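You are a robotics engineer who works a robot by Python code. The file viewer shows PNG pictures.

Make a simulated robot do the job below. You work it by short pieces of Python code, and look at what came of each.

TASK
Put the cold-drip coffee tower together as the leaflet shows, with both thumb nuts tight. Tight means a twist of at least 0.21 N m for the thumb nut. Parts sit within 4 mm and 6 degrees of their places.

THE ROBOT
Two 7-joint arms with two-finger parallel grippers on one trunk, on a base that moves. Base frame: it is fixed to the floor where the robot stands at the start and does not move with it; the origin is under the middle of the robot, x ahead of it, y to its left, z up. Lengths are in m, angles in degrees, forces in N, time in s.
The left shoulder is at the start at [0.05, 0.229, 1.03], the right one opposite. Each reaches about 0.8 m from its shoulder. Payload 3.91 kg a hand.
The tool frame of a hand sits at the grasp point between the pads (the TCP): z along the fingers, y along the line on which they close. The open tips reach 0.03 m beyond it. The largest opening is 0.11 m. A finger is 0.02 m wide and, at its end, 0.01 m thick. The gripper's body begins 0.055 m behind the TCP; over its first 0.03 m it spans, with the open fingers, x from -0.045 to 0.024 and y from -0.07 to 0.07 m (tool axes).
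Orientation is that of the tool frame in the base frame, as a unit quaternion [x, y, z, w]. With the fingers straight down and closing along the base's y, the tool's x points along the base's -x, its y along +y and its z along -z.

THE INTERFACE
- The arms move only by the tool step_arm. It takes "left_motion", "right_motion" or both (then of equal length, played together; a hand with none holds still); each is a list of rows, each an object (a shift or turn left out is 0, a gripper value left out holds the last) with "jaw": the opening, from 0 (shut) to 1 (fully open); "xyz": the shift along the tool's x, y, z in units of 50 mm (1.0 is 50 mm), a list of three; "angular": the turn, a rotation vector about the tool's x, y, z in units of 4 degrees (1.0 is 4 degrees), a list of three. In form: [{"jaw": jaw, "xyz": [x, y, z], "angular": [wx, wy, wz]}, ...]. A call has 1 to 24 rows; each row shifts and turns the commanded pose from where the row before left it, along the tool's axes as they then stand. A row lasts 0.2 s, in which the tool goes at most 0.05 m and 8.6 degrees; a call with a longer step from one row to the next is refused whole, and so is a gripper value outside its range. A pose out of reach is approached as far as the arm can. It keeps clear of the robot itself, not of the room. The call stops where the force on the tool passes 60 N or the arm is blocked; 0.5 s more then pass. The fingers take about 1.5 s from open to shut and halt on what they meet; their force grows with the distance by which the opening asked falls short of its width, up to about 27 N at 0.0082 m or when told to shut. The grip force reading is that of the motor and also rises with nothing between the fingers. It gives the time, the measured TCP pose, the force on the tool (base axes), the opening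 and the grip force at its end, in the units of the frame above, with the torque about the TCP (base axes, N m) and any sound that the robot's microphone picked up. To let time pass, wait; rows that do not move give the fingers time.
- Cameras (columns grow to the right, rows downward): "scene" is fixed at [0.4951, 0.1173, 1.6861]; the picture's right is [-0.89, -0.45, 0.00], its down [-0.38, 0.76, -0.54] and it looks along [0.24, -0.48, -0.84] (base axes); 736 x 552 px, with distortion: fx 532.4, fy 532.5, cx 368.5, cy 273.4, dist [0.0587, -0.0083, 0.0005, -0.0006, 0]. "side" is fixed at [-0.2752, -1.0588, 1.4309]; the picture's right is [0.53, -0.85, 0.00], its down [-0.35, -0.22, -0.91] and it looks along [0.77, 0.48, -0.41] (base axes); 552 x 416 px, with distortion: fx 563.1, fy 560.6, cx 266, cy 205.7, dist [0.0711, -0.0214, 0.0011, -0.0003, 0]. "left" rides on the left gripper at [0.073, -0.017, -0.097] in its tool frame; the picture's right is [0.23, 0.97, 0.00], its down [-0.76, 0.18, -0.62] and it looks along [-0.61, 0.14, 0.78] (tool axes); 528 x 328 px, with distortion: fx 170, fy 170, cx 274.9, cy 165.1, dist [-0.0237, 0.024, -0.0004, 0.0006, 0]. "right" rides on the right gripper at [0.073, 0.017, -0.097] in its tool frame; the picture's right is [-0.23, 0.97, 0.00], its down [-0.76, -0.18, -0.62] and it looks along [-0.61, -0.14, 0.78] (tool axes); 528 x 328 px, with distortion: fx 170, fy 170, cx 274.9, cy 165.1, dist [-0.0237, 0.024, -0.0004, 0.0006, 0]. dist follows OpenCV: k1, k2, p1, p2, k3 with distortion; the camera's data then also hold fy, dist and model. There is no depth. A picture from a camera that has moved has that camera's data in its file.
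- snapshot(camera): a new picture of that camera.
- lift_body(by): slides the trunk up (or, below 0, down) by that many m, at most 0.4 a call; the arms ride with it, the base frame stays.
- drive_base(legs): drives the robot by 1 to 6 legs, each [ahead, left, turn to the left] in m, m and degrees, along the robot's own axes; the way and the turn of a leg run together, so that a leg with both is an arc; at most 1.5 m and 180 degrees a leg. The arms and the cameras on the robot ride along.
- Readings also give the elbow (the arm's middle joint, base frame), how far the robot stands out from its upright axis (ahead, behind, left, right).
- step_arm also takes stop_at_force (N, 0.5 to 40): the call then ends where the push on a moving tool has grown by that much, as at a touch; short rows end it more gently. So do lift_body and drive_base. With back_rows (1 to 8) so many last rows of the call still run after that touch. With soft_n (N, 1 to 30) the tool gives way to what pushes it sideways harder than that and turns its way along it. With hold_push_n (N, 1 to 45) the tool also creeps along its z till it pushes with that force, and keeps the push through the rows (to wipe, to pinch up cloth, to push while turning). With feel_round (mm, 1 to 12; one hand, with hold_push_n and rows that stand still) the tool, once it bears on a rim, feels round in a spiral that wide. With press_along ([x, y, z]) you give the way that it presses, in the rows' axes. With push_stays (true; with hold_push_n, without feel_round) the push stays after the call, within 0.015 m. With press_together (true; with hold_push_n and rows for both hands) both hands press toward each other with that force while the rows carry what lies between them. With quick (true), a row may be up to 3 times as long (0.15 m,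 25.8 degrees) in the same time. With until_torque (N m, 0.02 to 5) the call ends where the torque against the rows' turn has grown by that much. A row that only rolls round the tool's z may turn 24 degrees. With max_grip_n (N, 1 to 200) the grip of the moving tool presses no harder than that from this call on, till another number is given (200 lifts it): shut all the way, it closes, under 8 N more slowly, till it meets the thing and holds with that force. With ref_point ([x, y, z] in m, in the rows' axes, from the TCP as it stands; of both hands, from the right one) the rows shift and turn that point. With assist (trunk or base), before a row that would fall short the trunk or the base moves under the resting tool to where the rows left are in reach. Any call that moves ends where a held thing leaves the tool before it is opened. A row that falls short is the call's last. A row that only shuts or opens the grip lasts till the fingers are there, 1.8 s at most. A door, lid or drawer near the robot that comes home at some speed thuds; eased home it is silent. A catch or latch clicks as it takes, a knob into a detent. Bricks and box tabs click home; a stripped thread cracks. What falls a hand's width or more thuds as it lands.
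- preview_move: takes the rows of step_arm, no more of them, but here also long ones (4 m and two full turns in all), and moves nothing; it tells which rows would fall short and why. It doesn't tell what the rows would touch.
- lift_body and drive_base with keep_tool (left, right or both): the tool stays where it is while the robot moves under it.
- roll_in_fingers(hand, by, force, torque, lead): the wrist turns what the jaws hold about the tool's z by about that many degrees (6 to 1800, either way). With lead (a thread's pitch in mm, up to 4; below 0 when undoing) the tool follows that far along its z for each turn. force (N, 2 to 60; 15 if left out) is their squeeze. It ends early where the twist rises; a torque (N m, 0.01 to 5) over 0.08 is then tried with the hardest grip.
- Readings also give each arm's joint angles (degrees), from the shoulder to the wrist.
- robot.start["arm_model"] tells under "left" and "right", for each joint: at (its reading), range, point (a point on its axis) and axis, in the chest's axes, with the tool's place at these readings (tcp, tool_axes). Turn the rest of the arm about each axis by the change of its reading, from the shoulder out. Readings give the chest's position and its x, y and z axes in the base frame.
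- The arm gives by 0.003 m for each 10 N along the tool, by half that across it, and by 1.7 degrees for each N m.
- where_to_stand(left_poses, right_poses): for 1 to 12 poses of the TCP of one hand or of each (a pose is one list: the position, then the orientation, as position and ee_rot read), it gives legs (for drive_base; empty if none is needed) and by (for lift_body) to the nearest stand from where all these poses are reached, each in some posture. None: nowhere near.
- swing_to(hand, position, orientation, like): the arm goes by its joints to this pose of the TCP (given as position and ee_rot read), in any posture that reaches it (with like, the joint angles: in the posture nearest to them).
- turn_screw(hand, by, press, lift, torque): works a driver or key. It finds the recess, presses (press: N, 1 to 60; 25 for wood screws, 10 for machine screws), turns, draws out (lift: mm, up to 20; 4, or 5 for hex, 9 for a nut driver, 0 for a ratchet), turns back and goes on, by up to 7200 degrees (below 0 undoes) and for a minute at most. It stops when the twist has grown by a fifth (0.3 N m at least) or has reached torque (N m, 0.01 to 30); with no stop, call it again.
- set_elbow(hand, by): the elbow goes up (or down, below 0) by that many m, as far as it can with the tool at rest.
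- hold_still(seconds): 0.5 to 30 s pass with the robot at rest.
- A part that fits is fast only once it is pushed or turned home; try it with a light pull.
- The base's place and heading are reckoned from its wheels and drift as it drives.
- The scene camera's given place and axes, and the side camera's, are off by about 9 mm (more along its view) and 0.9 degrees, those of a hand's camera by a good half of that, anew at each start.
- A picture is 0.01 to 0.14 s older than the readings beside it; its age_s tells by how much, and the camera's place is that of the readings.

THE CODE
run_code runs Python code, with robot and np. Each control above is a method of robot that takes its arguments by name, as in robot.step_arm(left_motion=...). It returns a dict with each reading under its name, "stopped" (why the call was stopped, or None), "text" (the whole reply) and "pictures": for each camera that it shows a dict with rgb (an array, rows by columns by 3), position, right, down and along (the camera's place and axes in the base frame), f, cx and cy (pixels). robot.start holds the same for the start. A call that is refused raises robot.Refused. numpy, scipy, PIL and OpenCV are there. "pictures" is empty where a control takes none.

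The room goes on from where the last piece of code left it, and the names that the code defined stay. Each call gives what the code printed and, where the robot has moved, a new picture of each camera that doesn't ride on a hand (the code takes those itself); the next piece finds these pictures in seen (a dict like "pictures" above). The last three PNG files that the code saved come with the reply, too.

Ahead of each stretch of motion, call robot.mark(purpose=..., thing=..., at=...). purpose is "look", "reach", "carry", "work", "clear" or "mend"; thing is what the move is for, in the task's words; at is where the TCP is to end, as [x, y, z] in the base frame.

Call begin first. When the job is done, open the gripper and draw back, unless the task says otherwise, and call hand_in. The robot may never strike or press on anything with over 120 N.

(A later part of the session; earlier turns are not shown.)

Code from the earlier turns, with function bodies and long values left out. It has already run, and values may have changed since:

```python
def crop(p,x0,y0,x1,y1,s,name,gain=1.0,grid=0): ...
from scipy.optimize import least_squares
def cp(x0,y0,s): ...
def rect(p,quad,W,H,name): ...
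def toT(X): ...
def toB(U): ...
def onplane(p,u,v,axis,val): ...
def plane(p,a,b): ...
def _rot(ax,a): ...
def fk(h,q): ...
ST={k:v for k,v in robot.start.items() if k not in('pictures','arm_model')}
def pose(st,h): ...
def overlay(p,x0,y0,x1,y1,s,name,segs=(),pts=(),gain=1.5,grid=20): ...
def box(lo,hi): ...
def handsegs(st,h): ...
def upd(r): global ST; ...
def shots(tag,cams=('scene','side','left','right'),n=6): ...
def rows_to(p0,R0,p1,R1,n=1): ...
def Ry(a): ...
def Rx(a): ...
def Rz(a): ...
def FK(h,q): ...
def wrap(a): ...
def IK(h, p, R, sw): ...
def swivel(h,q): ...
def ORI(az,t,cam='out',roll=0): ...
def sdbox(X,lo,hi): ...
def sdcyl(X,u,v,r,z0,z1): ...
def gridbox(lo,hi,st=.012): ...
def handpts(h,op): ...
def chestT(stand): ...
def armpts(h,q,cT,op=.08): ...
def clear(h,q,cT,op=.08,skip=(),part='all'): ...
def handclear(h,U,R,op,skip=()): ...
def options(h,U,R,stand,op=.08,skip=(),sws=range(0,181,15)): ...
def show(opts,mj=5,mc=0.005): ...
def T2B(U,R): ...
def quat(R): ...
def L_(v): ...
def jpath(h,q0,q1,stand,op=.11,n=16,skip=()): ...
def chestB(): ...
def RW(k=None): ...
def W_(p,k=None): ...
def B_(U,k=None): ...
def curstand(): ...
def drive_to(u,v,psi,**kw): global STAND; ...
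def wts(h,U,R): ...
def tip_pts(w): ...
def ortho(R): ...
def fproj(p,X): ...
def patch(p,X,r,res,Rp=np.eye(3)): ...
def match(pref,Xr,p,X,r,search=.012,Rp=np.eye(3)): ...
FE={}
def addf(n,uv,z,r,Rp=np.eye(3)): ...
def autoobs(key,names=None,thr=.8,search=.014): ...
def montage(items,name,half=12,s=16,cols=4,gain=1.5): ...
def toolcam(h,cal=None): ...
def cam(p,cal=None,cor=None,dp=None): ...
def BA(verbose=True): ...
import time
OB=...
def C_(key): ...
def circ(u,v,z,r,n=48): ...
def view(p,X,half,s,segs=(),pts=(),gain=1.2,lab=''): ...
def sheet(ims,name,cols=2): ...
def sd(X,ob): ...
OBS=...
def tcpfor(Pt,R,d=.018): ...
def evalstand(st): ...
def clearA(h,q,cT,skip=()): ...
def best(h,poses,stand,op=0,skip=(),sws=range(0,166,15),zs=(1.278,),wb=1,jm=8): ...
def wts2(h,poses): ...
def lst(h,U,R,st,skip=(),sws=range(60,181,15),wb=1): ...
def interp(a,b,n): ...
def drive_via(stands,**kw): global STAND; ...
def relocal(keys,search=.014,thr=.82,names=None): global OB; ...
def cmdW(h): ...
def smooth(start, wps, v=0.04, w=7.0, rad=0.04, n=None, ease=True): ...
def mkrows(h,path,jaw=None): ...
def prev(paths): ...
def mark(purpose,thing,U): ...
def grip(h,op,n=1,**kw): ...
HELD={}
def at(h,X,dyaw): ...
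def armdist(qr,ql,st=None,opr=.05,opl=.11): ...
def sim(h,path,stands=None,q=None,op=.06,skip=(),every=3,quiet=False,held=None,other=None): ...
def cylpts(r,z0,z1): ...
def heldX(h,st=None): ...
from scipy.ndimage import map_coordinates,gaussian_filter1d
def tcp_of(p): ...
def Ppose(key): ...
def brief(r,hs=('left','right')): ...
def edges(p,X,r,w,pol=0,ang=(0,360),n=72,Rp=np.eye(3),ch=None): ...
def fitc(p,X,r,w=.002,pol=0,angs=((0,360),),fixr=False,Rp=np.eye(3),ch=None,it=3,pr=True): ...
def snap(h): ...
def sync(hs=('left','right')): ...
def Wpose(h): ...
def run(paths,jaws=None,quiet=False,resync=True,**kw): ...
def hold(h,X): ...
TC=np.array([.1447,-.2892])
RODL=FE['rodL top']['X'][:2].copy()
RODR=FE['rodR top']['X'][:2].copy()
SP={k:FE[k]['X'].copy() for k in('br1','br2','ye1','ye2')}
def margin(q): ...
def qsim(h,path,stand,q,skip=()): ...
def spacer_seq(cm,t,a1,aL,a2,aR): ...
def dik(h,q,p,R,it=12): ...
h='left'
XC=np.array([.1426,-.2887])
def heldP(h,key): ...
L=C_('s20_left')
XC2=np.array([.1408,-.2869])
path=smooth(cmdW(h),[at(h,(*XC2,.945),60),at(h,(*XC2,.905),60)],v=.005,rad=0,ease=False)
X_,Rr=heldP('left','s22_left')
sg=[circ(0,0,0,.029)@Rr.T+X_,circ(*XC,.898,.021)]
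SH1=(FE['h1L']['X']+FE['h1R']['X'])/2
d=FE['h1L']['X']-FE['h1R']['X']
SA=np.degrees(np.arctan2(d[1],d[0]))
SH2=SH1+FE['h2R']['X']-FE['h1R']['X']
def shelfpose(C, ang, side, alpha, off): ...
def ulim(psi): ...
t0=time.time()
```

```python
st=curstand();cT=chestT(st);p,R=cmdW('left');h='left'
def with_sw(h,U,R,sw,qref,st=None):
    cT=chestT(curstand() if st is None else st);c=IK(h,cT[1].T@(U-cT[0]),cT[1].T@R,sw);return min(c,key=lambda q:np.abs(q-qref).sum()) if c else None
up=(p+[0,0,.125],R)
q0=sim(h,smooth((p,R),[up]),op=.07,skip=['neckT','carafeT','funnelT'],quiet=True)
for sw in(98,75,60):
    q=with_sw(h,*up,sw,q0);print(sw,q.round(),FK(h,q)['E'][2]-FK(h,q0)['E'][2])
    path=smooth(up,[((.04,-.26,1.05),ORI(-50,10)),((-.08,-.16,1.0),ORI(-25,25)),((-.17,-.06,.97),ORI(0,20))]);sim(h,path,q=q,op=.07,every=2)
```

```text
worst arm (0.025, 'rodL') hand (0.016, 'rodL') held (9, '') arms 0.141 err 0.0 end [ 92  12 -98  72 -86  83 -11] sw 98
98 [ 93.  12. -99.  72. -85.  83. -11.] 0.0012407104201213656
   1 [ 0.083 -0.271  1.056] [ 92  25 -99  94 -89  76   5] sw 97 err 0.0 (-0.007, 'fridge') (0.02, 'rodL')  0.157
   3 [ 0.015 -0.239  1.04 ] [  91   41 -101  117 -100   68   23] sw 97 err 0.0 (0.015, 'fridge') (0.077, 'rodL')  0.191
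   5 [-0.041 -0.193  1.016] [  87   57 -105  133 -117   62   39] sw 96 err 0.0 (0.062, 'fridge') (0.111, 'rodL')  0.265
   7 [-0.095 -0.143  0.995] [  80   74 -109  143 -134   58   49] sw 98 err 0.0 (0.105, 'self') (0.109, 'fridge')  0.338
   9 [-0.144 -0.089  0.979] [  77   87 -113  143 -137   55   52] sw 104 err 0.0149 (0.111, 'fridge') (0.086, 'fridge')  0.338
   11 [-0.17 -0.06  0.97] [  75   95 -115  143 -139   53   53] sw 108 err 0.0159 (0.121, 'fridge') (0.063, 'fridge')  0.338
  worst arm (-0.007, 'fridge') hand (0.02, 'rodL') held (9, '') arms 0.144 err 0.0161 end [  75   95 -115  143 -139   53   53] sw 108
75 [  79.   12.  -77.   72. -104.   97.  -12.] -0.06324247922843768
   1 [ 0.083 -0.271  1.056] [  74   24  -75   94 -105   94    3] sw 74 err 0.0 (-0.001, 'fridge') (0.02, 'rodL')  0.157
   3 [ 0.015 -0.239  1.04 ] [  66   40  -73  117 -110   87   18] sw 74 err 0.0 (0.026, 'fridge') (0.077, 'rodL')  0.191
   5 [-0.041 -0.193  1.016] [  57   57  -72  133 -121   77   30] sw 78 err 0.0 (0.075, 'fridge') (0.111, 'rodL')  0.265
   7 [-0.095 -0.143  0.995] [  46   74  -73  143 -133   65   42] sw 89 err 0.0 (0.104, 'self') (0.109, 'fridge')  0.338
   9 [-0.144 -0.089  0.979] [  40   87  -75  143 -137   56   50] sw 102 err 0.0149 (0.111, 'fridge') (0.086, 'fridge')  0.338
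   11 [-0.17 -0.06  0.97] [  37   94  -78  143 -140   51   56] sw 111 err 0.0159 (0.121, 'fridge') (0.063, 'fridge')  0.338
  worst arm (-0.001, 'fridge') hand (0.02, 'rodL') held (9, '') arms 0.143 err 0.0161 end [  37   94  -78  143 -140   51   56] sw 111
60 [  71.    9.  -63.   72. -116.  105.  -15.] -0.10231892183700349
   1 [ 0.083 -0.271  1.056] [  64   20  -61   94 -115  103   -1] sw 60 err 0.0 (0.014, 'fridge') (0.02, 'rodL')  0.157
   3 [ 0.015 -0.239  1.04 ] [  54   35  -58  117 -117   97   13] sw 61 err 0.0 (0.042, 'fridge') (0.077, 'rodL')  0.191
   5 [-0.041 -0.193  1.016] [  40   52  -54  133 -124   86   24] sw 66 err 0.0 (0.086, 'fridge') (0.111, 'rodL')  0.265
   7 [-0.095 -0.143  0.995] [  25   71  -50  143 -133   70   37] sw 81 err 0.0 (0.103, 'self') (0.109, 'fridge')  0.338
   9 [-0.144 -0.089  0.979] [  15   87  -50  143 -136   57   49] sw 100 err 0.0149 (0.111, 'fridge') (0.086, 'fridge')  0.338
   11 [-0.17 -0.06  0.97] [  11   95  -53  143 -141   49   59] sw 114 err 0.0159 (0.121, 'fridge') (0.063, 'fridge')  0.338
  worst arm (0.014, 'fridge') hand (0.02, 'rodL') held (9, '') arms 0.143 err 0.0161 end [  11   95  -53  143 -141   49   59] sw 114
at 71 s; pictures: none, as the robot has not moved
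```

```python
def jeval(h,q0,q1,stand,op=.07,n=21,skip=(),other=None):
    cT=chestT(stand);P_=[];w=(9,'');ad=9;oh='left' if h=='right' else 'right';qo=ST[oh+'_joint angles'] if other is None else other
    for t in np.linspace(0,1,n):
        q=np.array(q0)+(np.array(q1,float)-q0)*t;f=FK(h,q);U=cT[1]@f['p']+cT[0];P_.append(U);w=min(w,clearA(h,q,cT,skip),handclear(h,U,cT[1]@f['R'],op,skip)[0]);ad=min(ad,armdist(*((q,qo) if h=='right' else (qo,q))))
    P_=np.array(P_);d=P_[-1]-P_[0];t=np.clip((P_-P_[0])@d/(d@d),0,1);dev=np.linalg.norm(P_-P_[0]-t[:,None]*d,axis=1).max()
    return dict(clear=w,arms=ad,dev=round(dev,3),sink=round(min(P_[0,2],P_[-1,2])-P_[:,2].min(),3),end=P_[-1].round(3),z=(cT[1]@f['R'])[:,2].round(2))
up=(p+[-.02,0,.21],R);q0=sim(h,smooth((p,R),[(p+[0,0,.1],R),up]),op=.07,skip=['neckT','carafeT','funnelT'],quiet=True)
for q1 in[(-30,12,-15,120,-135,50,0),(-35,15,-5,125,-130,60,0),(-35,20,-10,120,-135,75,0),(-40,25,-15,120,-130,70,0),(-20,25,-20,125,-135,85,0),(-35,12,-5,120,-20,-60,0)]:
    print(q1,jeval(h,q0,q1,st))
jpath(h,q0,(-35,20,-10,120,-135,75,0),st,.07,11)
```

```text
worst arm (0.023, 'fridge') hand (0.016, 'rodL') held (9, '') arms 0.132 err 0.0 end [100  15 -94  77 -80  91  -8] sw 97
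(-30, 12, -15, 120, -135, 50, 0) {'clear': (0.005, 'rodR'), 'arms': 0.085, 'dev': np.float64(0.15), 'sink': np.float64(0.0), 'end': array([-0.111, -0.3  ,  0.862]), 'z': array([ 0.53, -0.61, -0.59])}
(-35, 15, -5, 125, -130, 60, 0) {'clear': (0.011, 'rodR'), 'arms': 0.085, 'dev': np.float64(0.156), 'sink': np.float64(0.0), 'end': array([-0.146, -0.245,  0.865]), 'z': array([ 0.45, -0.59, -0.67])}
(-35, 20, -10, 120, -135, 75, 0) {'clear': (0.019, 'fridge'), 'arms': 0.107, 'dev': np.float64(0.127), 'sink': np.float64(0.0), 'end': array([-0.23 , -0.246,  0.807]), 'z': array([ 0.06, -0.56, -0.82])}
(-40, 25, -15, 120, -130, 70, 0) {'clear': (0.012, 'rodR'), 'arms': 0.118, 'dev': np.float64(0.12), 'sink': np.float64(0.0), 'end': array([-0.281, -0.272,  0.804]), 'z': array([-0.03, -0.64, -0.77])}
(-20, 25, -20, 125, -135, 85, 0) {'clear': (0.016, 'fridge'), 'arms': 0.107, 'dev': np.float64(0.096), 'sink': np.float64(0.0), 'end': array([-0.18 , -0.264,  0.859]), 'z': array([ 0.  , -0.53, -0.85])}
(-35, 12, -5, 120, -20, -60, 0) {'clear': (-0.0, 'rodR'), 'arms': 0.002, 'dev': np.float64(0.218), 'sink': np.float64(0.0), 'end': array([-0.155, -0.065,  0.81 ]), 'z': array([ 0.42,  0.39, -0.82])}
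0.0 [ 0.121 -0.287  1.149] [-0.08 -0.06  1.33] [ 0.  0. -1.] (0.023, 'fridge')
0.1 [ 0.093 -0.321  1.089] [-0.08 -0.06  1.26] [-0.1  -0.12 -0.99] (0.019, 'fridge')
0.2 [ 0.062 -0.35   1.042] [-0.09 -0.06  1.19] [-0.19 -0.24 -0.95] (0.02, 'fridge')
0.3 [ 0.032 -0.372  1.006] [-0.12 -0.06  1.13] [-0.26 -0.37 -0.89] (0.026, 'rodR')
0.4 [ 0.003 -0.384  0.976] [-0.16 -0.06  1.08] [-0.29 -0.49 -0.82] (0.029, 'rodR')
0.5 [-0.023 -0.386  0.948] [-0.21 -0.07  1.03] [-0.28 -0.6  -0.75] (0.045, 'rodR')
0.6 [-0.05  -0.377  0.92 ] [-0.27 -0.07  1.  ] [-0.24 -0.67 -0.7 ] (0.077, 'rodR')
0.7 [-0.081 -0.358  0.89 ] [-0.34 -0.08  0.98] [-0.18 -0.71 -0.68] (0.08, 'table')
0.8 [-0.12  -0.328  0.858] [-0.4  -0.09  0.98] [-0.11 -0.71 -0.7 ] (0.097, 'table')
0.9 [-0.169 -0.29   0.829] [-0.47 -0.09  1.  ] [-0.06 -0.66 -0.75] (0.084, 'self')
1.0 [-0.23  -0.246  0.807] [-0.53 -0.1   1.03] [-0.04 -0.57 -0.82] (0.058, 'self')
at 71 s; pictures: none, as the robot has not moved
```

```python
up=(p+[0,0,.215],R);q0=sim(h,smooth((p,R),[up]),op=.07,skip=['neckT','carafeT','funnelT'],quiet=True)
for Wc in[(-.44,-.41,10,1.278),(-.44,-.43,14,1.278),(-.45,-.39,6,1.278)]:
    print(Wc);cT=chestT(Wc);f=FK(h,q0);a=(cT[1]@f['p']+cT[0],cT[1]@f['R'])
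    pk=(cT[1]@np.array([.24,.34,-.34])+cT[0],ORI(Wc[2]-10,15));path=smooth(a,[((-.06,-.2,1.08),ORI(-30,10)),pk]);sim(h,path,Wc,q0,op=.07,quiet=True)
    w=spacer_seq('in',60,5,15,0,25);pth=smooth(w[0],w[1:],rad=0)
    for sw in(60,90):
        for q in IK('right',cT[1].T@(w[0][0]-cT[0]),cT[1].T@w[0][1],sw):
            if q[5]<0 and q[1]<90: print('  ',sw,q.round(),qsim('right',pth,Wc,q,['br1','br2']),'\n      ',jeval('right',ST['right_joint angles'],q,Wc,.058,other=q0*0+[10,80,-50,135,-135,60,45]))
```

```text
worst arm (0.025, 'rodL') hand (0.016, 'rodL') held (9, '') arms 0.14 err 0.0 end [100  12 -94  70 -80  92 -12] sw 97
(-0.44, -0.41, 10, 1.278)
  worst arm (0.052, 'fridge') hand (0.056, 'rodL') held (9, '') arms 0.145 err 0.0 end [  76   99 -121  141 -139   51   48] sw 113
   60 [  7.  46. -38. 114. -14. -53.  68.] {'clear': (0.063, 'can1'), 'jm': 14, 'err': 0.0, 'step': 13, 'tot': 1326, 'm6': 37, 'q': [40, 22, -70, 82, -9, -43, 68]} 
       {'clear': (0.029, 'br1'), 'arms': 0.233, 'dev': np.float64(0.241), 'sink': np.float64(0.0), 'end': array([ 0.081, -0.585,  0.935]), 'z': array([ 0.86,  0.08, -0.5 ])}
   90 [ 43.  59. -85. 114. -15. -60.  98.] {'clear': (0.07, 'rodL'), 'jm': 17, 'err': 0.0, 'step': 13, 'tot': 1260, 'm6': 42, 'q': [59, 24, -98, 82, -7, -46, 93]} 
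       {'clear': (0.021, 'br1'), 'arms': 0.253, 'dev': np.float64(0.208), 'sink': np.float64(0.0), 'end': array([ 0.081, -0.585,  0.935]), 'z': array([ 0.86,  0.08, -0.5 ])}
(-0.44, -0.43, 14, 1.278)
  worst arm (0.071, 'fridge') hand (0.057, 'rodL') held (9, '') arms 0.145 err 0.0 end [  75   99 -121  141 -139   50   48] sw 113
   60 [  4.  47. -36. 116. -17. -57.  71.] {'clear': (0.055, 'can1'), 'jm': 11, 'err': 0.0, 'step': 13, 'tot': 1357, 'm6': 41, 'q': [38, 23, -67, 84, -11, -46, 69]} 
       {'clear': (0.028, 'br1'), 'arms': 0.232, 'dev': np.float64(0.241), 'sink': np.float64(0.0), 'end': array([ 0.081, -0.585,  0.935]), 'z': array([ 0.86,  0.08, -0.5 ])}
   90 [ 40.  60. -83. 116. -16. -64. 100.] {'clear': (0.07, 'rodL'), 'jm': 16, 'err': 0.0, 'step': 13, 'tot': 1274, 'm6': 46, 'q': [57, 26, -95, 84, -7, -49, 92]} 
       {'clear': (0.021, 'br1'), 'arms': 0.252, 'dev': np.float64(0.208), 'sink': np.float64(0.0), 'end': array([ 0.081, -0.585,  0.935]), 'z': array([ 0.86,  0.08, -0.5 ])}
(-0.45, -0.39, 6, 1.278)
  worst arm (0.037, 'fridge') hand (0.066, 'rodL') held (9, '') arms 0.144 err 0.0 end [  76   99 -122  141 -139   51   48] sw 113
   60 [ 12.  45. -41. 110. -10. -49.  65.] {'clear': (0.07, 'rodL'), 'jm': 14, 'err': 0.0, 'step': 14, 'tot': 1288, 'm6': 32, 'q': [43, 20, -72, 78, -6, -39, 66]} 
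       {'clear': (0.031, 'br1'), 'arms': 0.238, 'dev': np.float64(0.24), 'sink': np.float64(0.0), 'end': array([ 0.081, -0.585,  0.935]), 'z': array([ 0.86,  0.08, -0.5 ])}
   90 [ 47.  56. -86. 110. -12. -54.  96.] {'clear': (0.07, 'rodL'), 'jm': 15, 'err': 0.0, 'step': 14, 'tot': 1249, 'm6': 36, 'q': [62, 21, -101, 78, -6, -41, 94]} 
       {'clear': (0.022, 'br1'), 'arms': 0.256, 'dev': np.float64(0.207), 'sink': np.float64(0.0), 'end': array([ 0.081, -0.585,  0.935]), 'z': array([ 0.86,  0.08, -0.5 ])}
at 71 s; pictures: none, as the robot has not moved
```

```python
mark('clear','funnel',up[0])
r=grip(h,.072)
r=run({h:smooth(cmdW(h),[(p+[0,0,.03],R),up],rad=.02)})
o=shots('s23',('left','side','scene'),4)
X_=np.array([*XC,.917]);sg=[circ(*X_,.029),circ(*XC,.898,.021)]
sheet([view(C_('s23_left'),X_,31,10,sg),view(C_('s23_side'),X_+[0,0,-.02],26,12,sg)],'a.png')
fitc(C_('s23_left'),X_,.029,.003,-1)
if not r['stopped']:
    mark('reach','wooden spacer',(.15,-.579,.88))
    r=drive_via([(-.44,-.41,10)]);brief(r)
    o=shots('s24');relocal(['s24_left','s24_right'],search=.016);sync();print(np.round(curstand(),4))
```

```text
t 71.2 stopped: None
  left F [ 0.  -0.3  0.7] M [ 0.01  0.   -0.01] w 0.0721 g 0.0 q [  80    9 -104   64  -92   72  -14] sw 98
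left at [ 0.1428 -0.285   1.1548] track err mm [1.9 1.6 0.7] deg [ 0.   -0.1   0.01]
t 72.9 stopped: None
  left F [-0.5 -0.7 -1.1] M [-0.02  0.02  0.  ] w 0.0721 g 0.1 q [100  12 -93  70 -81  92 -12] sw 96
   fit s23 left [ 0.142  -0.2856  0.917 ] r 0.0298 mad mm 0.1 72
stand 7 [-0.4386 -0.4108 10.0473  1.2768]
t 74.4 stopped: None
  left F [ 0.8  0.3 -0.5] M [ 0.   -0.01  0.02] w 0.0721 g 0.0 q [100  12 -93  70 -81  92 -12] sw 96
  right F [-0.5 -0.  -0.4] M [0.05 0.03 0.  ] w 0.0577 g 0.0 q [ 117   45 -104  125  -90  101  133] sw 104
stand 7 cor mm/deg [ 3.93 -3.69 -0.6 ] +- [1.08 0.91 0.12] {'s24_right': (12, 0.07)}
[-0.439  -0.4111 10.0668  1.2768]
at 74 s; pictures: scene, side, a.png
```

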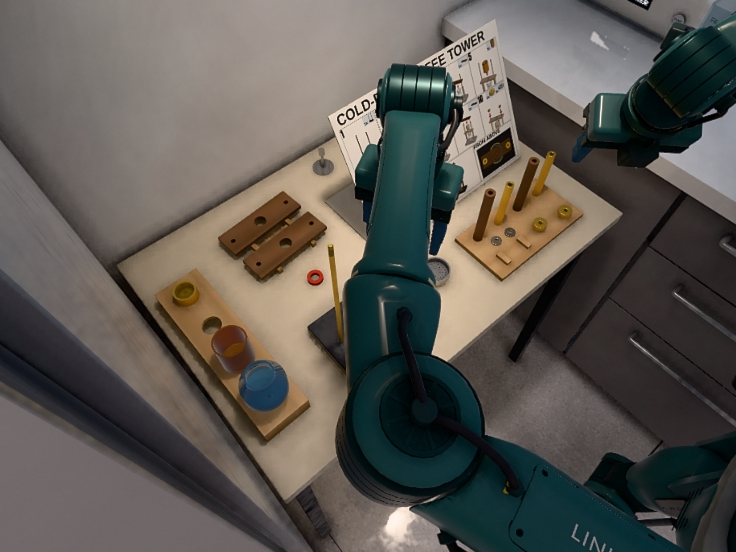

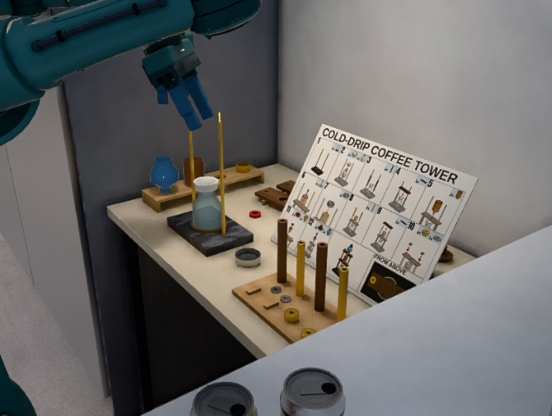

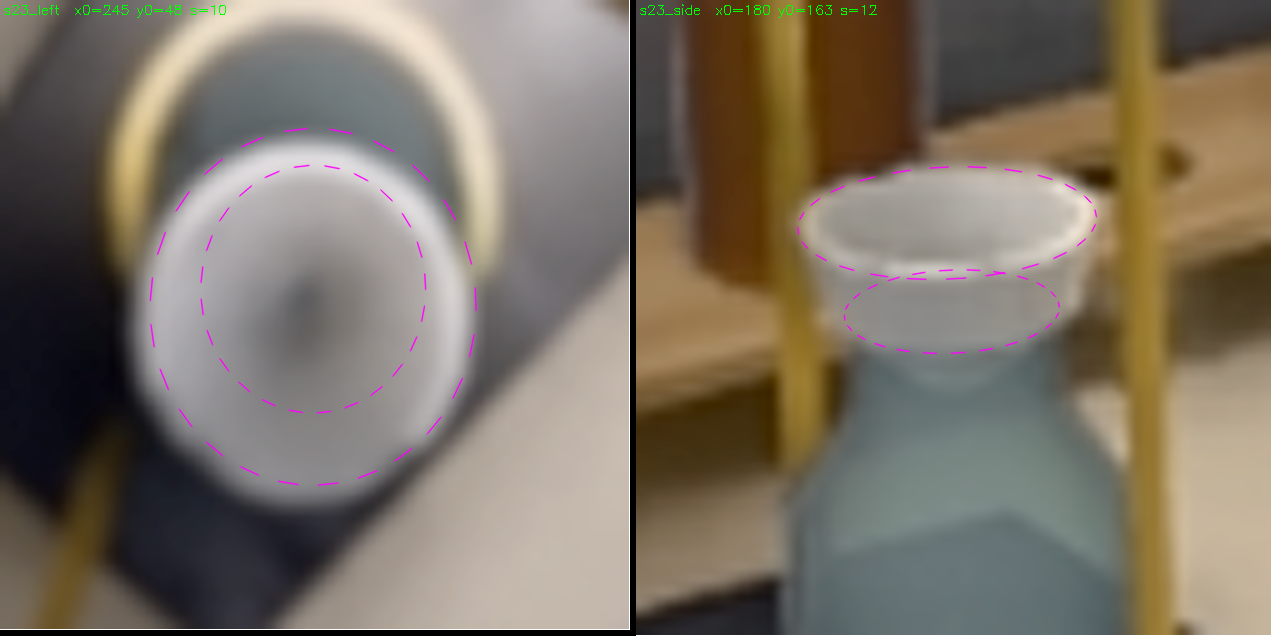

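```python
h='left';st=curstand();cT=chestT(st)
pk=(cT[1]@np.array([.22,.35,-.39])+cT[0],ORI(0,12));path=smooth(cmdW(h),[((-.06,-.21,1.07),ORI(-30,10)),pk]);sim(h,path,op=.07,quiet=True)
if prev({h:path}):
    mark('clear','funnel',pk[0]);r=run({h:path})
h='right';Rs=ORI(5,60,'in')
for U in[(.081,-.585,.935),(.05,-.585,.96),(.03,-.585,1.0),(.06,-.57,1.02),(.08,-.56,1.03)]:
    for sw in(90,100):
        q1=[q for q in IK(h,cT[1].T@(np.array(U)-cT[0]),cT[1].T@Rs,sw) if q[5]<0 and q[1]<90][0];print(U,sw,q1.round(),jeval(h,ST['right_joint angles'],q1,st,.058))
```

```text
worst arm (0.052, 'fridge') hand (0.055, 'rodL') held (9, '') arms 0.145 err 0.0 end [  68   94 -124  134 -148   45   55] sw 124
every row is in reach
left at [-0.2842 -0.0276  0.8875] track err mm [-0.6  0.5  0.7] deg [-0.02  0.01  0.1 ]
t 78.1 stopped: None
  left F [-0.9 -0.1  0.6] M [0.02 0.01 0.01] w 0.0721 g 0.0 q [  62   93 -119  134 -148   44   56] sw 124
(0.081, -0.585, 0.935) 90 [ 43.  59. -85. 114. -15. -60.  98.] {'clear': (0.021, 'br1'), 'arms': 0.331, 'dev': np.float64(0.208), 'sink': np.float64(0.0), 'end': array([ 0.081, -0.585,  0.935]), 'z': array([ 0.86,  0.08, -0.5 ])}
(0.081, -0.585, 0.935) 100 [  59.   58. -104.  114.  -14.  -62.  108.] {'clear': (0.021, 'br1'), 'arms': 0.335, 'dev': np.float64(0.202), 'sink': np.float64(0.0), 'end': array([ 0.081, -0.585,  0.935]), 'z': array([ 0.86,  0.08, -0.5 ])}
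(0.05, -0.585, 0.96) 90 [ 43.  62. -85. 123. -14. -66.  97.] {'clear': (0.059, 'br1'), 'arms': 0.319, 'dev': np.float64(0.209), 'sink': np.float64(0.0), 'end': array([ 0.05 , -0.585,  0.96 ]), 'z': array([ 0.86,  0.08, -0.5 ])}
(0.05, -0.585, 0.96) 100 [  61.   61. -107.  123.  -14.  -68.  107.] {'clear': (0.058, 'br1'), 'arms': 0.329, 'dev': np.float64(0.204), 'sink': np.float64(0.0), 'end': array([ 0.05 , -0.585,  0.96 ]), 'z': array([ 0.86,  0.08, -0.5 ])}
(0.03, -0.585, 1.0) 90 [ 46.  66. -86. 132. -10. -70.  95.] {'clear': (0.091, 'can1'), 'arms': 0.298, 'dev': np.float64(0.211), 'sink': np.float64(0.0), 'end': array([ 0.03 , -0.585,  1.   ]), 'z': array([ 0.86,  0.08, -0.5 ])}
(0.03, -0.585, 1.0) 100 [  68.   65. -110.  132.  -10.  -72.  105.] {'clear': (0.097, 'rodR'), 'arms': 0.313, 'dev': np.float64(0.203), 'sink': np.float64(0.0), 'end': array([ 0.03 , -0.585,  1.   ]), 'z': array([ 0.86,  0.08, -0.5 ])}
(0.06, -0.57, 1.02) 90 [ 57.  63. -90. 129.  -3. -71.  94.] {'clear': (0.081, 'rodR'), 'arms': 0.297, 'dev': np.float64(0.212), 'sink': np.float64(0.0), 'end': array([ 0.06, -0.57,  1.02]), 'z': array([ 0.86,  0.08, -0.5 ])}
(0.06, -0.57, 1.02) 100 [  76.   61. -111.  129.   -2.  -71.  103.] {'clear': (0.08, 'rodR'), 'arms': 0.31, 'dev': np.float64(0.205), 'sink': np.float64(0.0), 'end': array([ 0.06, -0.57,  1.02]), 'z': array([ 0.86,  0.08, -0.5 ])}
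(0.08, -0.56, 1.03) 90 [ 62.  60. -91. 126.   1. -70.  93.] {'clear': (0.073, 'rodR'), 'arms': 0.298, 'dev': np.float64(0.215), 'sink': np.float64(0.0), 'end': array([ 0.08, -0.56,  1.03]), 'z': array([ 0.86,  0.08, -0.5 ])}
(0.08, -0.56, 1.03) 100 [  79.   59. -111.  126.    2.  -70.  102.] {'clear': (0.068, 'rodR'), 'arms': 0.309, 'dev': np.float64(0.207), 'sink': np.float64(0.0), 'end': array([ 0.08, -0.56,  1.03]), 'z': array([ 0.86,  0.08, -0.5 ])}
at 78 s; pictures: scene, side
```

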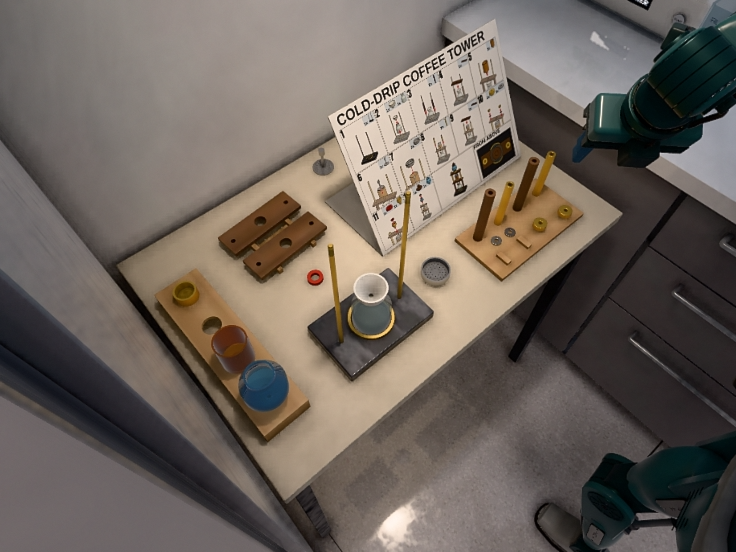

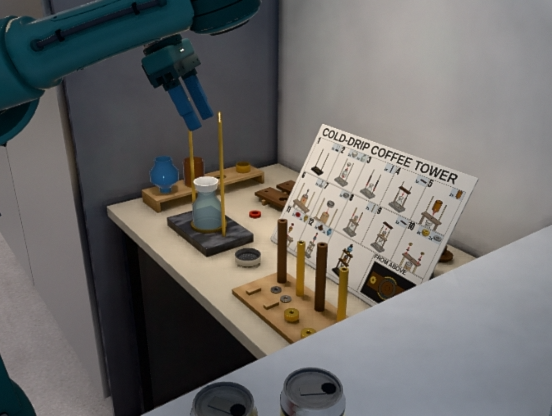

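```python
Rs=ORI(15,60,'in');G1=np.array([*SP['br1'][:2],.878]);U=G1-Rs[:,2]*.11
q1=[q for q in IK(h,cT[1].T@(U-cT[0]),cT[1].T@Rs,98) if q[5]<0 and q[1]<90][0];print(U,q1.round(),jeval(h,ST['right_joint angles'],q1,st,.058))
def swing(h,U,R,q1):
    r=upd(robot.swing_to(hand=h,position=L_(B_(U)),orientation=quat(RW().T@R),like=L_(q1)));brief(r,(h,));sync((h,));print(cmdW(h)[0]);return r
mark('reach','wooden spacer',G1)
try:
    r=swing(h,U,Rs,q1)
    o=shots('s25',('right','scene','side'));crop(o['right'],0,0,528,328,2.5,'a.png',1.2,40)
except robot.Refused as e: print('refused',e)
```

```text
[ 0.0582 -0.6037  0.933 ] [ 39.  67. -84. 117. -21. -47.  99.] {'clear': (0.039, 'br1'), 'arms': 0.338, 'dev': np.float64(0.188), 'sink': np.float64(0.0), 'end': array([ 0.058, -0.604,  0.933]), 'z': array([ 0.84,  0.22, -0.5 ])}
t 82.0 stopped: None
  right F [0.2 0.4 0.1] M [-0.   -0.02 -0.02] w 0.0577 g 0.0 q [ 36  67 -81 117 -20 -46  97] sw 97
[ 0.0567 -0.6046  0.9313]
at 82 s; pictures: scene, side, a.png
```

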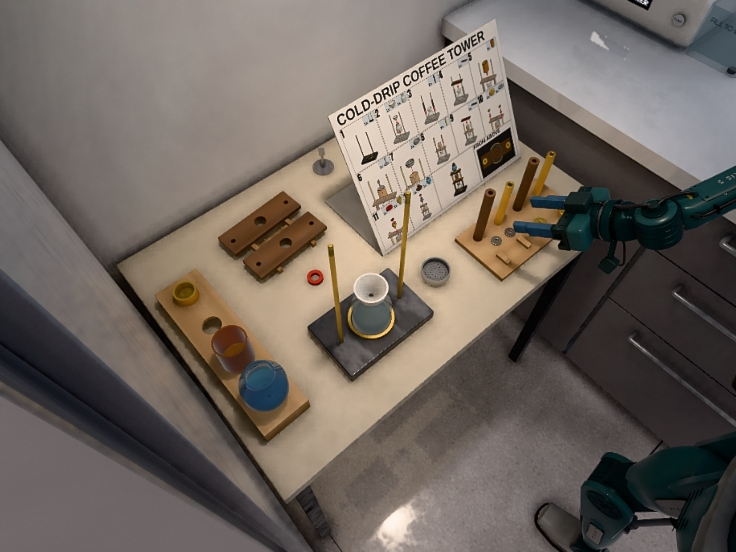

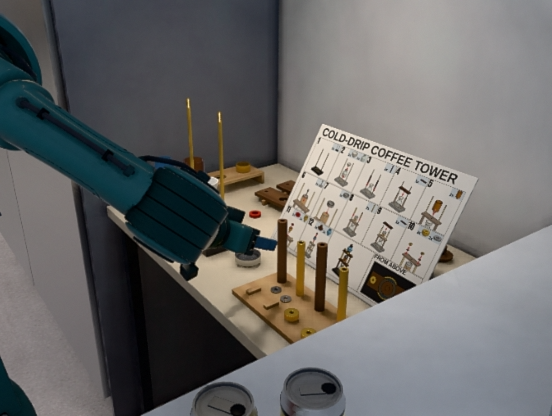

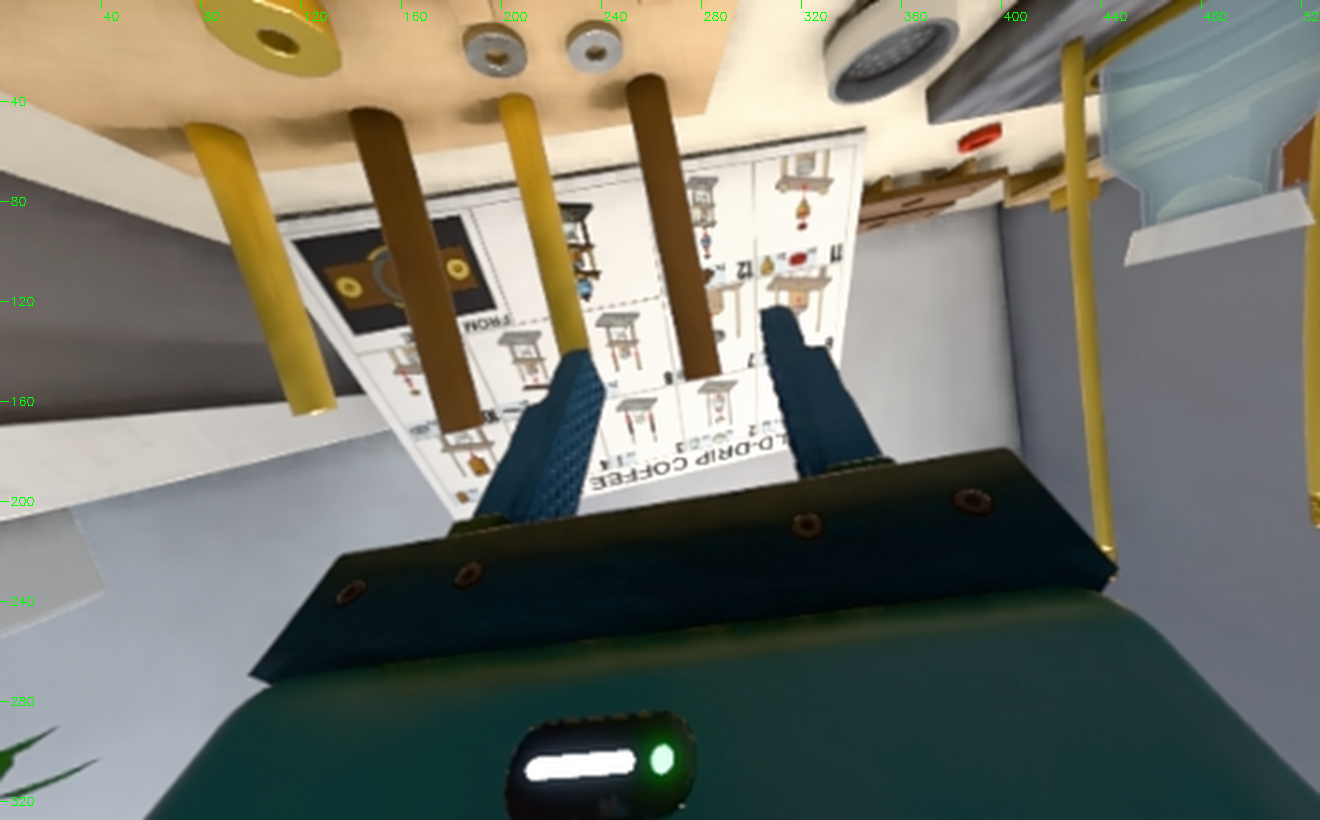

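```python
relocal(['s25_right'],search=.008,thr=.8);sync(('right',));print([(n,round(s,2)) for a,n,m,s in OB if a=='s25_right'])
def cyledges(p,X0,ax,ts,r,w=.0025):
    # silhouette of a cylinder: returns per station (t, lateral offset, radius), and the lateral direction
    out=[];img=p['rgb'].astype(float);H,W=img.shape[:2];s=np.linspace(-w,w,41)
    for t in ts:
        X=X0+ax*t;d=X-p['position'];n=np.cross(d,ax);n/=np.linalg.norm(n);e=[];gs=[]
        for sg in(-1,1):
            acc=0;ok=True
            for dt in(-.001,0,.001):
                uv=fproj(p,X+ax*dt+n*(sg*r+s)[:,None]);ok&=bool(uv.min()>1 and uv[:,0].max()<W-2 and uv[:,1].max()<H-2)
                acc=acc+np.stack([map_coordinates(img[...,c],[uv[:,1],uv[:,0]],order=3,mode='nearest') for c in range(3)],-1)
            g=np.linalg.norm(np.gradient(gaussian_filter1d(acc,1.5,axis=0),axis=0),axis=1);j=g.argmax()
            if ok and 1<j<39: e.append(sg*r+s[j]+.5*(g[j-1]-g[j+1])/(g[j-1]-2*g[j]+g[j+1]-1e-9)*(s[1]-s[0]));gs.append(g[j])
        if len(e)==2: out.append((t,(e[0]+e[1])/2,(e[1]-e[0])/2,min(gs),*n))
    return np.array(out)
def cylfit(views,X0,r,ax=np.array([0,0,1.]),tilt=True,w=.003,pr=True):
    X0=np.array(X0,float);ax=np.array(ax,float)
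    for it in range(2):
        E=[cyledges(p,X0,ax,ts,r,w if it==0 else min(w,.0025)) for p,ts in views];ws=[p['f']/np.linalg.norm(X0-p['position'])/1000 for p,ts in views]
        def f(x):
            R_=[((e[:,4]*(x[0]+x[2]*e[:,0])+e[:,5]*(x[1]+x[3]*e[:,0]))-e[:,1])*1000*w_/.2 for e,w_ in zip(E,ws) if len(e)]
            return np.r_[np.concatenate([a/(1+a**2)**.25 for a in R_]),x[:2]/.003,x[2:]/(.02 if tilt else 1e-5)]
        s=least_squares(f,np.zeros(4),x_scale=.001);X0=X0+[s.x[0],s.x[1],0];ax=ax+[s.x[2],s.x[3],0];ax/=np.linalg.norm(ax)
    if pr: print('  cyl',X0.round(4),'tilt deg',np.degrees(ax[:2]).round(2),[(p['cam'],len(e),'r',round(float(np.median(e[:,2]))*1e3,2),'res',round(float(np.median(e[:,1]-e[:,4]*(s.x[0]+s.x[2]*e[:,0])-e[:,5]*(s.x[1]+s.x[3]*e[:,0])))*1e3,2)) for (p,ts),e in zip(views,E) if len(e)])
    return X0,ax
Rr,Sc,Sd=C_('s25_right'),C_('s25_scene'),C_('s25_side')
ts=np.linspace(-.05,.05,21)
for n,r_,zc in(('br1',.009,.86),('br2',.009,.86),('ye1',.007,.85),('ye2',.007,.85)):
    print(n,SP[n]);X0=np.array([*SP[n][:2],zc]);cylfit([(Rr,ts),(C_('s0_scene'),ts),(C_('s0_side'),ts)],X0,r_);cylfit([(Rr,ts)],X0,r_,tilt=False)
for xy in(RODL,RODR):
    X0=np.array([*xy,1.09]);t2=np.linspace(-.26,0,40);print(xy);cylfit([(Sc,t2),(C_('s0_side'),t2)],X0,.004);cylfit([(Rr,t2)],X0,.004,tilt=False)
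fitc(Sc,SP['br1'],.0048,.002,1);fitc(Sc,SP['br2'],.0048,.002,1);fitc(C_('s20_right'),SP['br1'],.0048,.002,1);fitc(C_('s11_right'),SP['br1'],.0048,.002,1)
sheet([view(Sc,np.array([*RODR,1.09]),14,20),view(Sc,SP['br1'],14,20),view(Rr,np.array([*SP['br1'][:2],.80]),20,14),view(Rr,np.array([*RODL,1.09]),20,14)],'a.png')
```

```text
stand 7 cor mm/deg [ 2.73 -3.95 -0.58] +- [0.7  0.58 0.09] {'s24_right': (12, 0.06), 's25_right': (6, 0.07)}
[('n1', 0.89), ('lf0', 0.97), ('lf1', 0.97), ('lf9', 0.94), ('lf10', 0.96), ('lf14', 0.91)]
br1 [ 0.1502 -0.5791  0.9292]
  cyl [ 0.1505 -0.5788  0.86  ] tilt deg [-0.02  0.03] [('right', 21, 'r', 9.73, 'res', -0.09), ('scene', 21, 'r', 9.63, 'res', 0.14), ('side', 21, 'r', 9.64, 'res', 0.22)]
  cyl [ 0.1501 -0.5788  0.86  ] tilt deg [-0.  0.] [('right', 21, 'r', 9.72, 'res', 0.01)]
br2 [ 0.1509 -0.6988  0.9293]
  cyl [ 0.151  -0.6989  0.86  ] tilt deg [-0.03 -0.03] [('right', 21, 'r', 9.76, 'res', 0.04), ('scene', 21, 'r', 9.66, 'res', -0.02), ('side', 21, 'r', 9.81, 'res', -0.06)]
  cyl [ 0.1508 -0.6988  0.86  ] tilt deg [-0. -0.] [('right', 21, 'r', 9.75, 'res', 0.01)]
ye1 [ 0.151  -0.6391  0.9074]
  cyl [ 0.1508 -0.6388  0.85  ] tilt deg [-0.08 -0.  ] [('right', 21, 'r', 7.81, 'res', -0.04), ('scene', 21, 'r', 7.81, 'res', 0.09), ('side', 21, 'r', 7.92, 'res', 0.08)]
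  cyl [ 0.151  -0.6388  0.85  ] tilt deg [0. 0.] [('right', 21, 'r', 7.82, 'res', 0.0)]
ye2 [ 0.151  -0.7583  0.9068]
  cyl [ 0.1513 -0.759   0.85  ] tilt deg [-0.06  0.2 ] [('right', 21, 'r', 7.96, 'res', 0.06), ('scene', 21, 'r', 7.92, 'res', -0.04), ('side', 21, 'r', 7.91, 'res', -0.03)]
  cyl [ 0.1508 -0.7587  0.85  ] tilt deg [0. 0.] [('right', 21, 'r', 7.92, 'res', 0.02)]
[ 0.1445 -0.2189]
  cyl [ 0.1454 -0.2199  1.09  ] tilt deg [ 0.24 -0.22] [('scene', 40, 'r', 3.84, 'res', -0.0), ('side', 40, 'r', 3.83, 'res', 0.01)]
Traceback (most recent call last):
  File "code69", line 32, in <module>
    X0=np.array([*xy,1.09]);t2=np.linspace(-.26,0,40);print(xy);cylfit([(Sc,t2),(C_('s0_side'),t2)],X0,.004);cylfit([(Rr,t2)],X0,.004,tilt=False)
                                                                                                             ~~~~~~^^^^^^^^^^^^^^^^^^^^^^^^^^^^^^
  File "code69", line 24, in cylfit
    s=least_squares(f,np.zeros(4),x_scale=.001);X0=X0+[s.x[0],s.x[1],0];ax=ax+[s.x[2],s.x[3],0];ax/=np.linalg.norm(ax)
  File "code69", line 23, in f
    return np.r_[np.concatenate([a/(1+a**2)**.25 for a in R_]),x[:2]/.003,x[2:]/(.02 if tilt else 1e-5)]
                 ~~~~~~~~~~~~~~^^^^^^^^^^^^^^^^^^^^^^^^^^^^^^^
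ValueError: need at least one array to concatenate
at 82 s; pictures: none, as the robot has not moved
```

```python
t2=np.linspace(-.26,-.02,40)
for xy in(RODL,RODR):
    X0=np.array([*xy,1.09]);print(xy);cylfit([(Sc,t2),(C_('s0_side'),t2)],X0,.004);cylfit([(Sc,t2),(C_('s0_side'),t2)],X0,.004,tilt=False)
cylfit([(Rr,t2)],np.array([*RODR,1.09]),.004,tilt=False);cylfit([(Rr,t2)],np.array([*RODR,1.09]),.004)
fitc(Sc,SP['br1'],.0048,.002,1);fitc(Sc,SP['br2'],.0048,.002,1);fitc(C_('s20_right'),SP['br1'],.0048,.002,1);fitc(C_('s11_right'),SP['br1'],.0048,.002,1)
sheet([view(Sc,np.array([*RODR,1.09]),14,20),view(Sc,SP['br1'],14,20),view(Rr,np.array([*SP['br1'][:2],.80]),20,14),view(Rr,np.array([*RODL,1.09]),20,14)],'a.png')
```

```text
[ 0.1445 -0.2189]
  cyl [ 0.1453 -0.2199  1.09  ] tilt deg [ 0.22 -0.21] [('scene', 40, 'r', 3.81, 'res', -0.01), ('side', 40, 'r', 3.93, 'res', 0.04)]
  cyl [ 0.1448 -0.2194  1.09  ] tilt deg [ 0. -0.] [('scene', 40, 'r', 3.83, 'res', 0.03), ('side', 40, 'r', 3.89, 'res', -0.02)]
[ 0.1449 -0.3594]
  cyl [ 0.1454 -0.3594  1.09  ] tilt deg [ 0.11 -0.13] [('scene', 40, 'r', 3.97, 'res', 0.0), ('side', 40, 'r', 4.0, 'res', -0.03)]
  cyl [ 0.1452 -0.3591  1.09  ] tilt deg [ 0. -0.] [('scene', 40, 'r', 3.96, 'res', 0.0), ('side', 40, 'r', 4.0, 'res', -0.01)]
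  cyl [ 0.1445 -0.3591  1.09  ] tilt deg [ 0. -0.] [('right', 40, 'r', 3.99, 'res', 0.0)]
  cyl [ 0.1446 -0.3591  1.09  ] tilt deg [ 0.01 -0.01] [('right', 40, 'r', 3.99, 'res', -0.0)]
   fit s25 scene [ 0.1504 -0.5789  0.9292] r 0.0046 mad mm 0.08 72
   fit s25 scene [ 0.151  -0.699   0.9293] r 0.0045 mad mm 0.07 72
   fit s20 right [ 0.1506 -0.5789  0.9292] r 0.0042 mad mm 0.08 72
   fit s11 right [ 0.1504 -0.5792  0.9292] r 0.0044 mad mm 0.05 72
at 82 s; pictures: a.png
```

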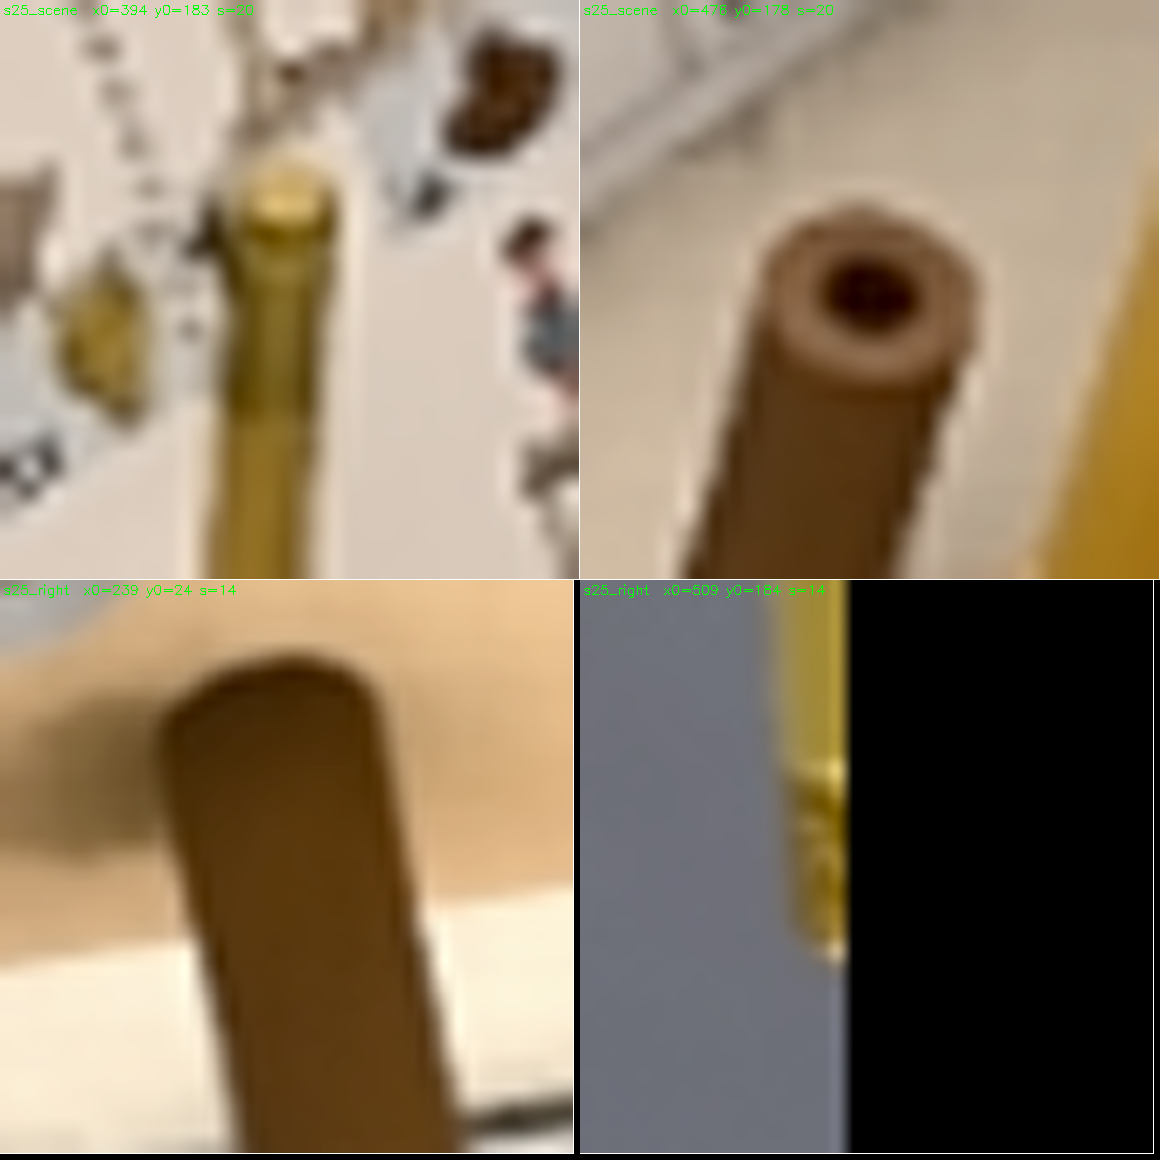

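```python
RODL=np.array([.1448,-.2193]);RODR=np.array([.1450,-.3592]);TC=(RODL+RODR)/2
SP={'br1':np.array([.1505,-.5788,.9292]),'br2':np.array([.151,-.6989,.9292]),'ye1':np.array([.1508,-.6388,.9072]),'ye2':np.array([.1512,-.7588,.9072])}
for z in(.786,.789,.792): fitc(Rr,(*SP['br1'][:2],z),.0097,.002,1,((130,250),),fixr=True)
G1=np.array([*SP['br1'][:2],.879]);U=tcpfor(G1,Rs,.012)
path=smooth(cmdW(h),[(U,Rs)],v=.025);sim(h,path,op=.04,skip=['br1'],quiet=True)
mark('reach','wooden spacer',U);r=run({h:path},{h:.04})
o=shots('s26',('right','scene','side'),4)
cylfit([(C_('s26_right'),np.linspace(-.06,-.02,15)),(Rr,ts)],np.array([*SP['br1'][:2],.86]),.0097,tilt=False)
p,R=Wpose(h);print('axis in tool',R.T@(G1-p))
crop(o['right'],0,0,528,328,2.5,'a.png',1.2,40)
```

```text
fit s25 right [ 0.1498 -0.5779  0.786 ] r 0.0097 mad mm 0.24 24
   fit s25 right [ 0.1515 -0.5786  0.789 ] r 0.0097 mad mm 0.08 24
   fit s25 right [ 0.1467 -0.5795  0.792 ] r 0.0097 mad mm 0.11 24
  worst arm (0.076, 'can1') hand (0.016, 'ye1') held (9, '') arms 0.338 err 0.0 end [ 41  53 -80  94 -18 -37  95] sw 90
right at [ 0.1415 -0.5819  0.887 ] track err mm [ 1.1 -0.4  2. ] deg [-0.03 -0.01  0.01]
t 83.8 stopped: None
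  right F [ 0.3 -0.4  0.5] M [ 0.   -0.01  0.01] w 0.0396 g 0.1 q [ 40  52 -78  94 -18 -36  94] sw 89
  cyl [ 0.1311 -0.5821  0.86  ] tilt deg [-0.  0.] [('right', 15, 'r', 8.31, 'res', 0.0), ('right', 21, 'r', 8.88, 'res', -0.02)]
axis in tool [0.0022 0.0006 0.0122]
at 84 s; pictures: scene, side, a.png
```

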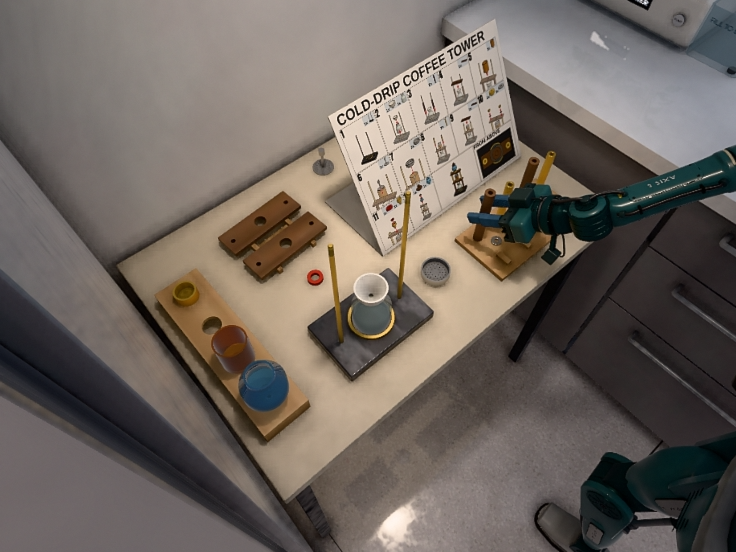

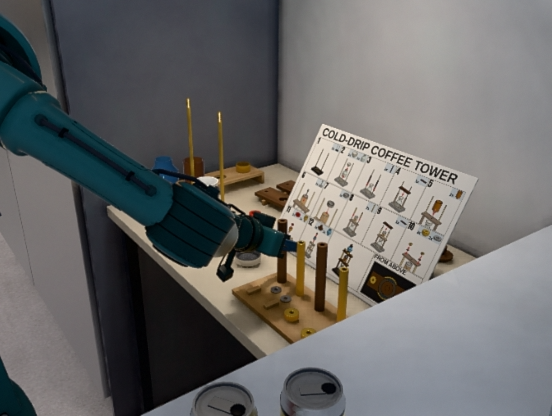

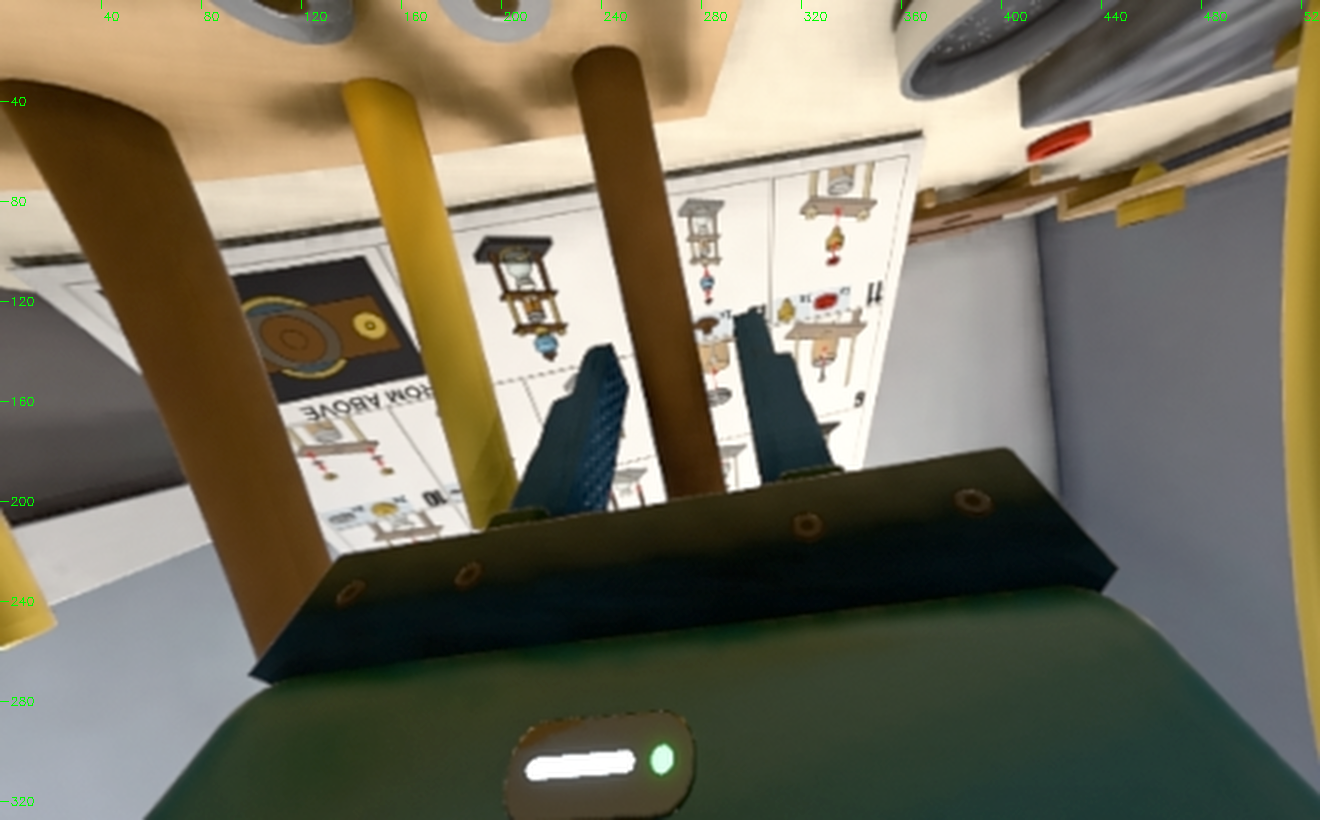

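```python
r=grip(h,0,max_grip_n=12);sync((h,))
o=shots('s27',('right','scene','side'),5)
def spfit(tag,X0,r_,ax=(0,0,1.),tr=(-.06,.03),tsc=None,tsd=None,**kw):
    v=[(C_(tag+'_right'),np.linspace(*tr,24))]
    if tsc: v.append((C_(tag+'_scene'),np.concatenate([np.linspace(*t,12) for t in tsc])))
    if tsd: v.append((C_(tag+'_side'),np.concatenate([np.linspace(*t,12) for t in tsd])))
    return cylfit(v,X0,r_,np.array(ax,float),**kw)
Xs,ax=spfit('s27',[*SP['br1'][:2],.86],.0097,tr=(-.06,-.0),tsc=[(-.06,-.01),(.04,.06)],tsd=[(-.06,-.01),(.04,.06)])
hold(h,Xs+ax*(.7885-.86));AX={h:HELD[h][1].T@ax}
```

```text
t 85.4 stopped: None
  right F [0.5 0.8 0.1] M [ 0.03 -0.01 -0.01] w 0.0189 g 10.3 q [ 40  52 -78  94 -18 -36  94] sw 89
  cyl [ 0.1504 -0.5788  0.86  ] tilt deg [-0.22  0.13] [('right', 24, 'r', 9.71, 'res', 0.0), ('scene', 24, 'r', 9.66, 'res', -0.05), ('side', 24, 'r', 9.71, 'res', -0.0)]
held [0.0801 0.0001 0.0568]
at 85 s; pictures: scene, side
```

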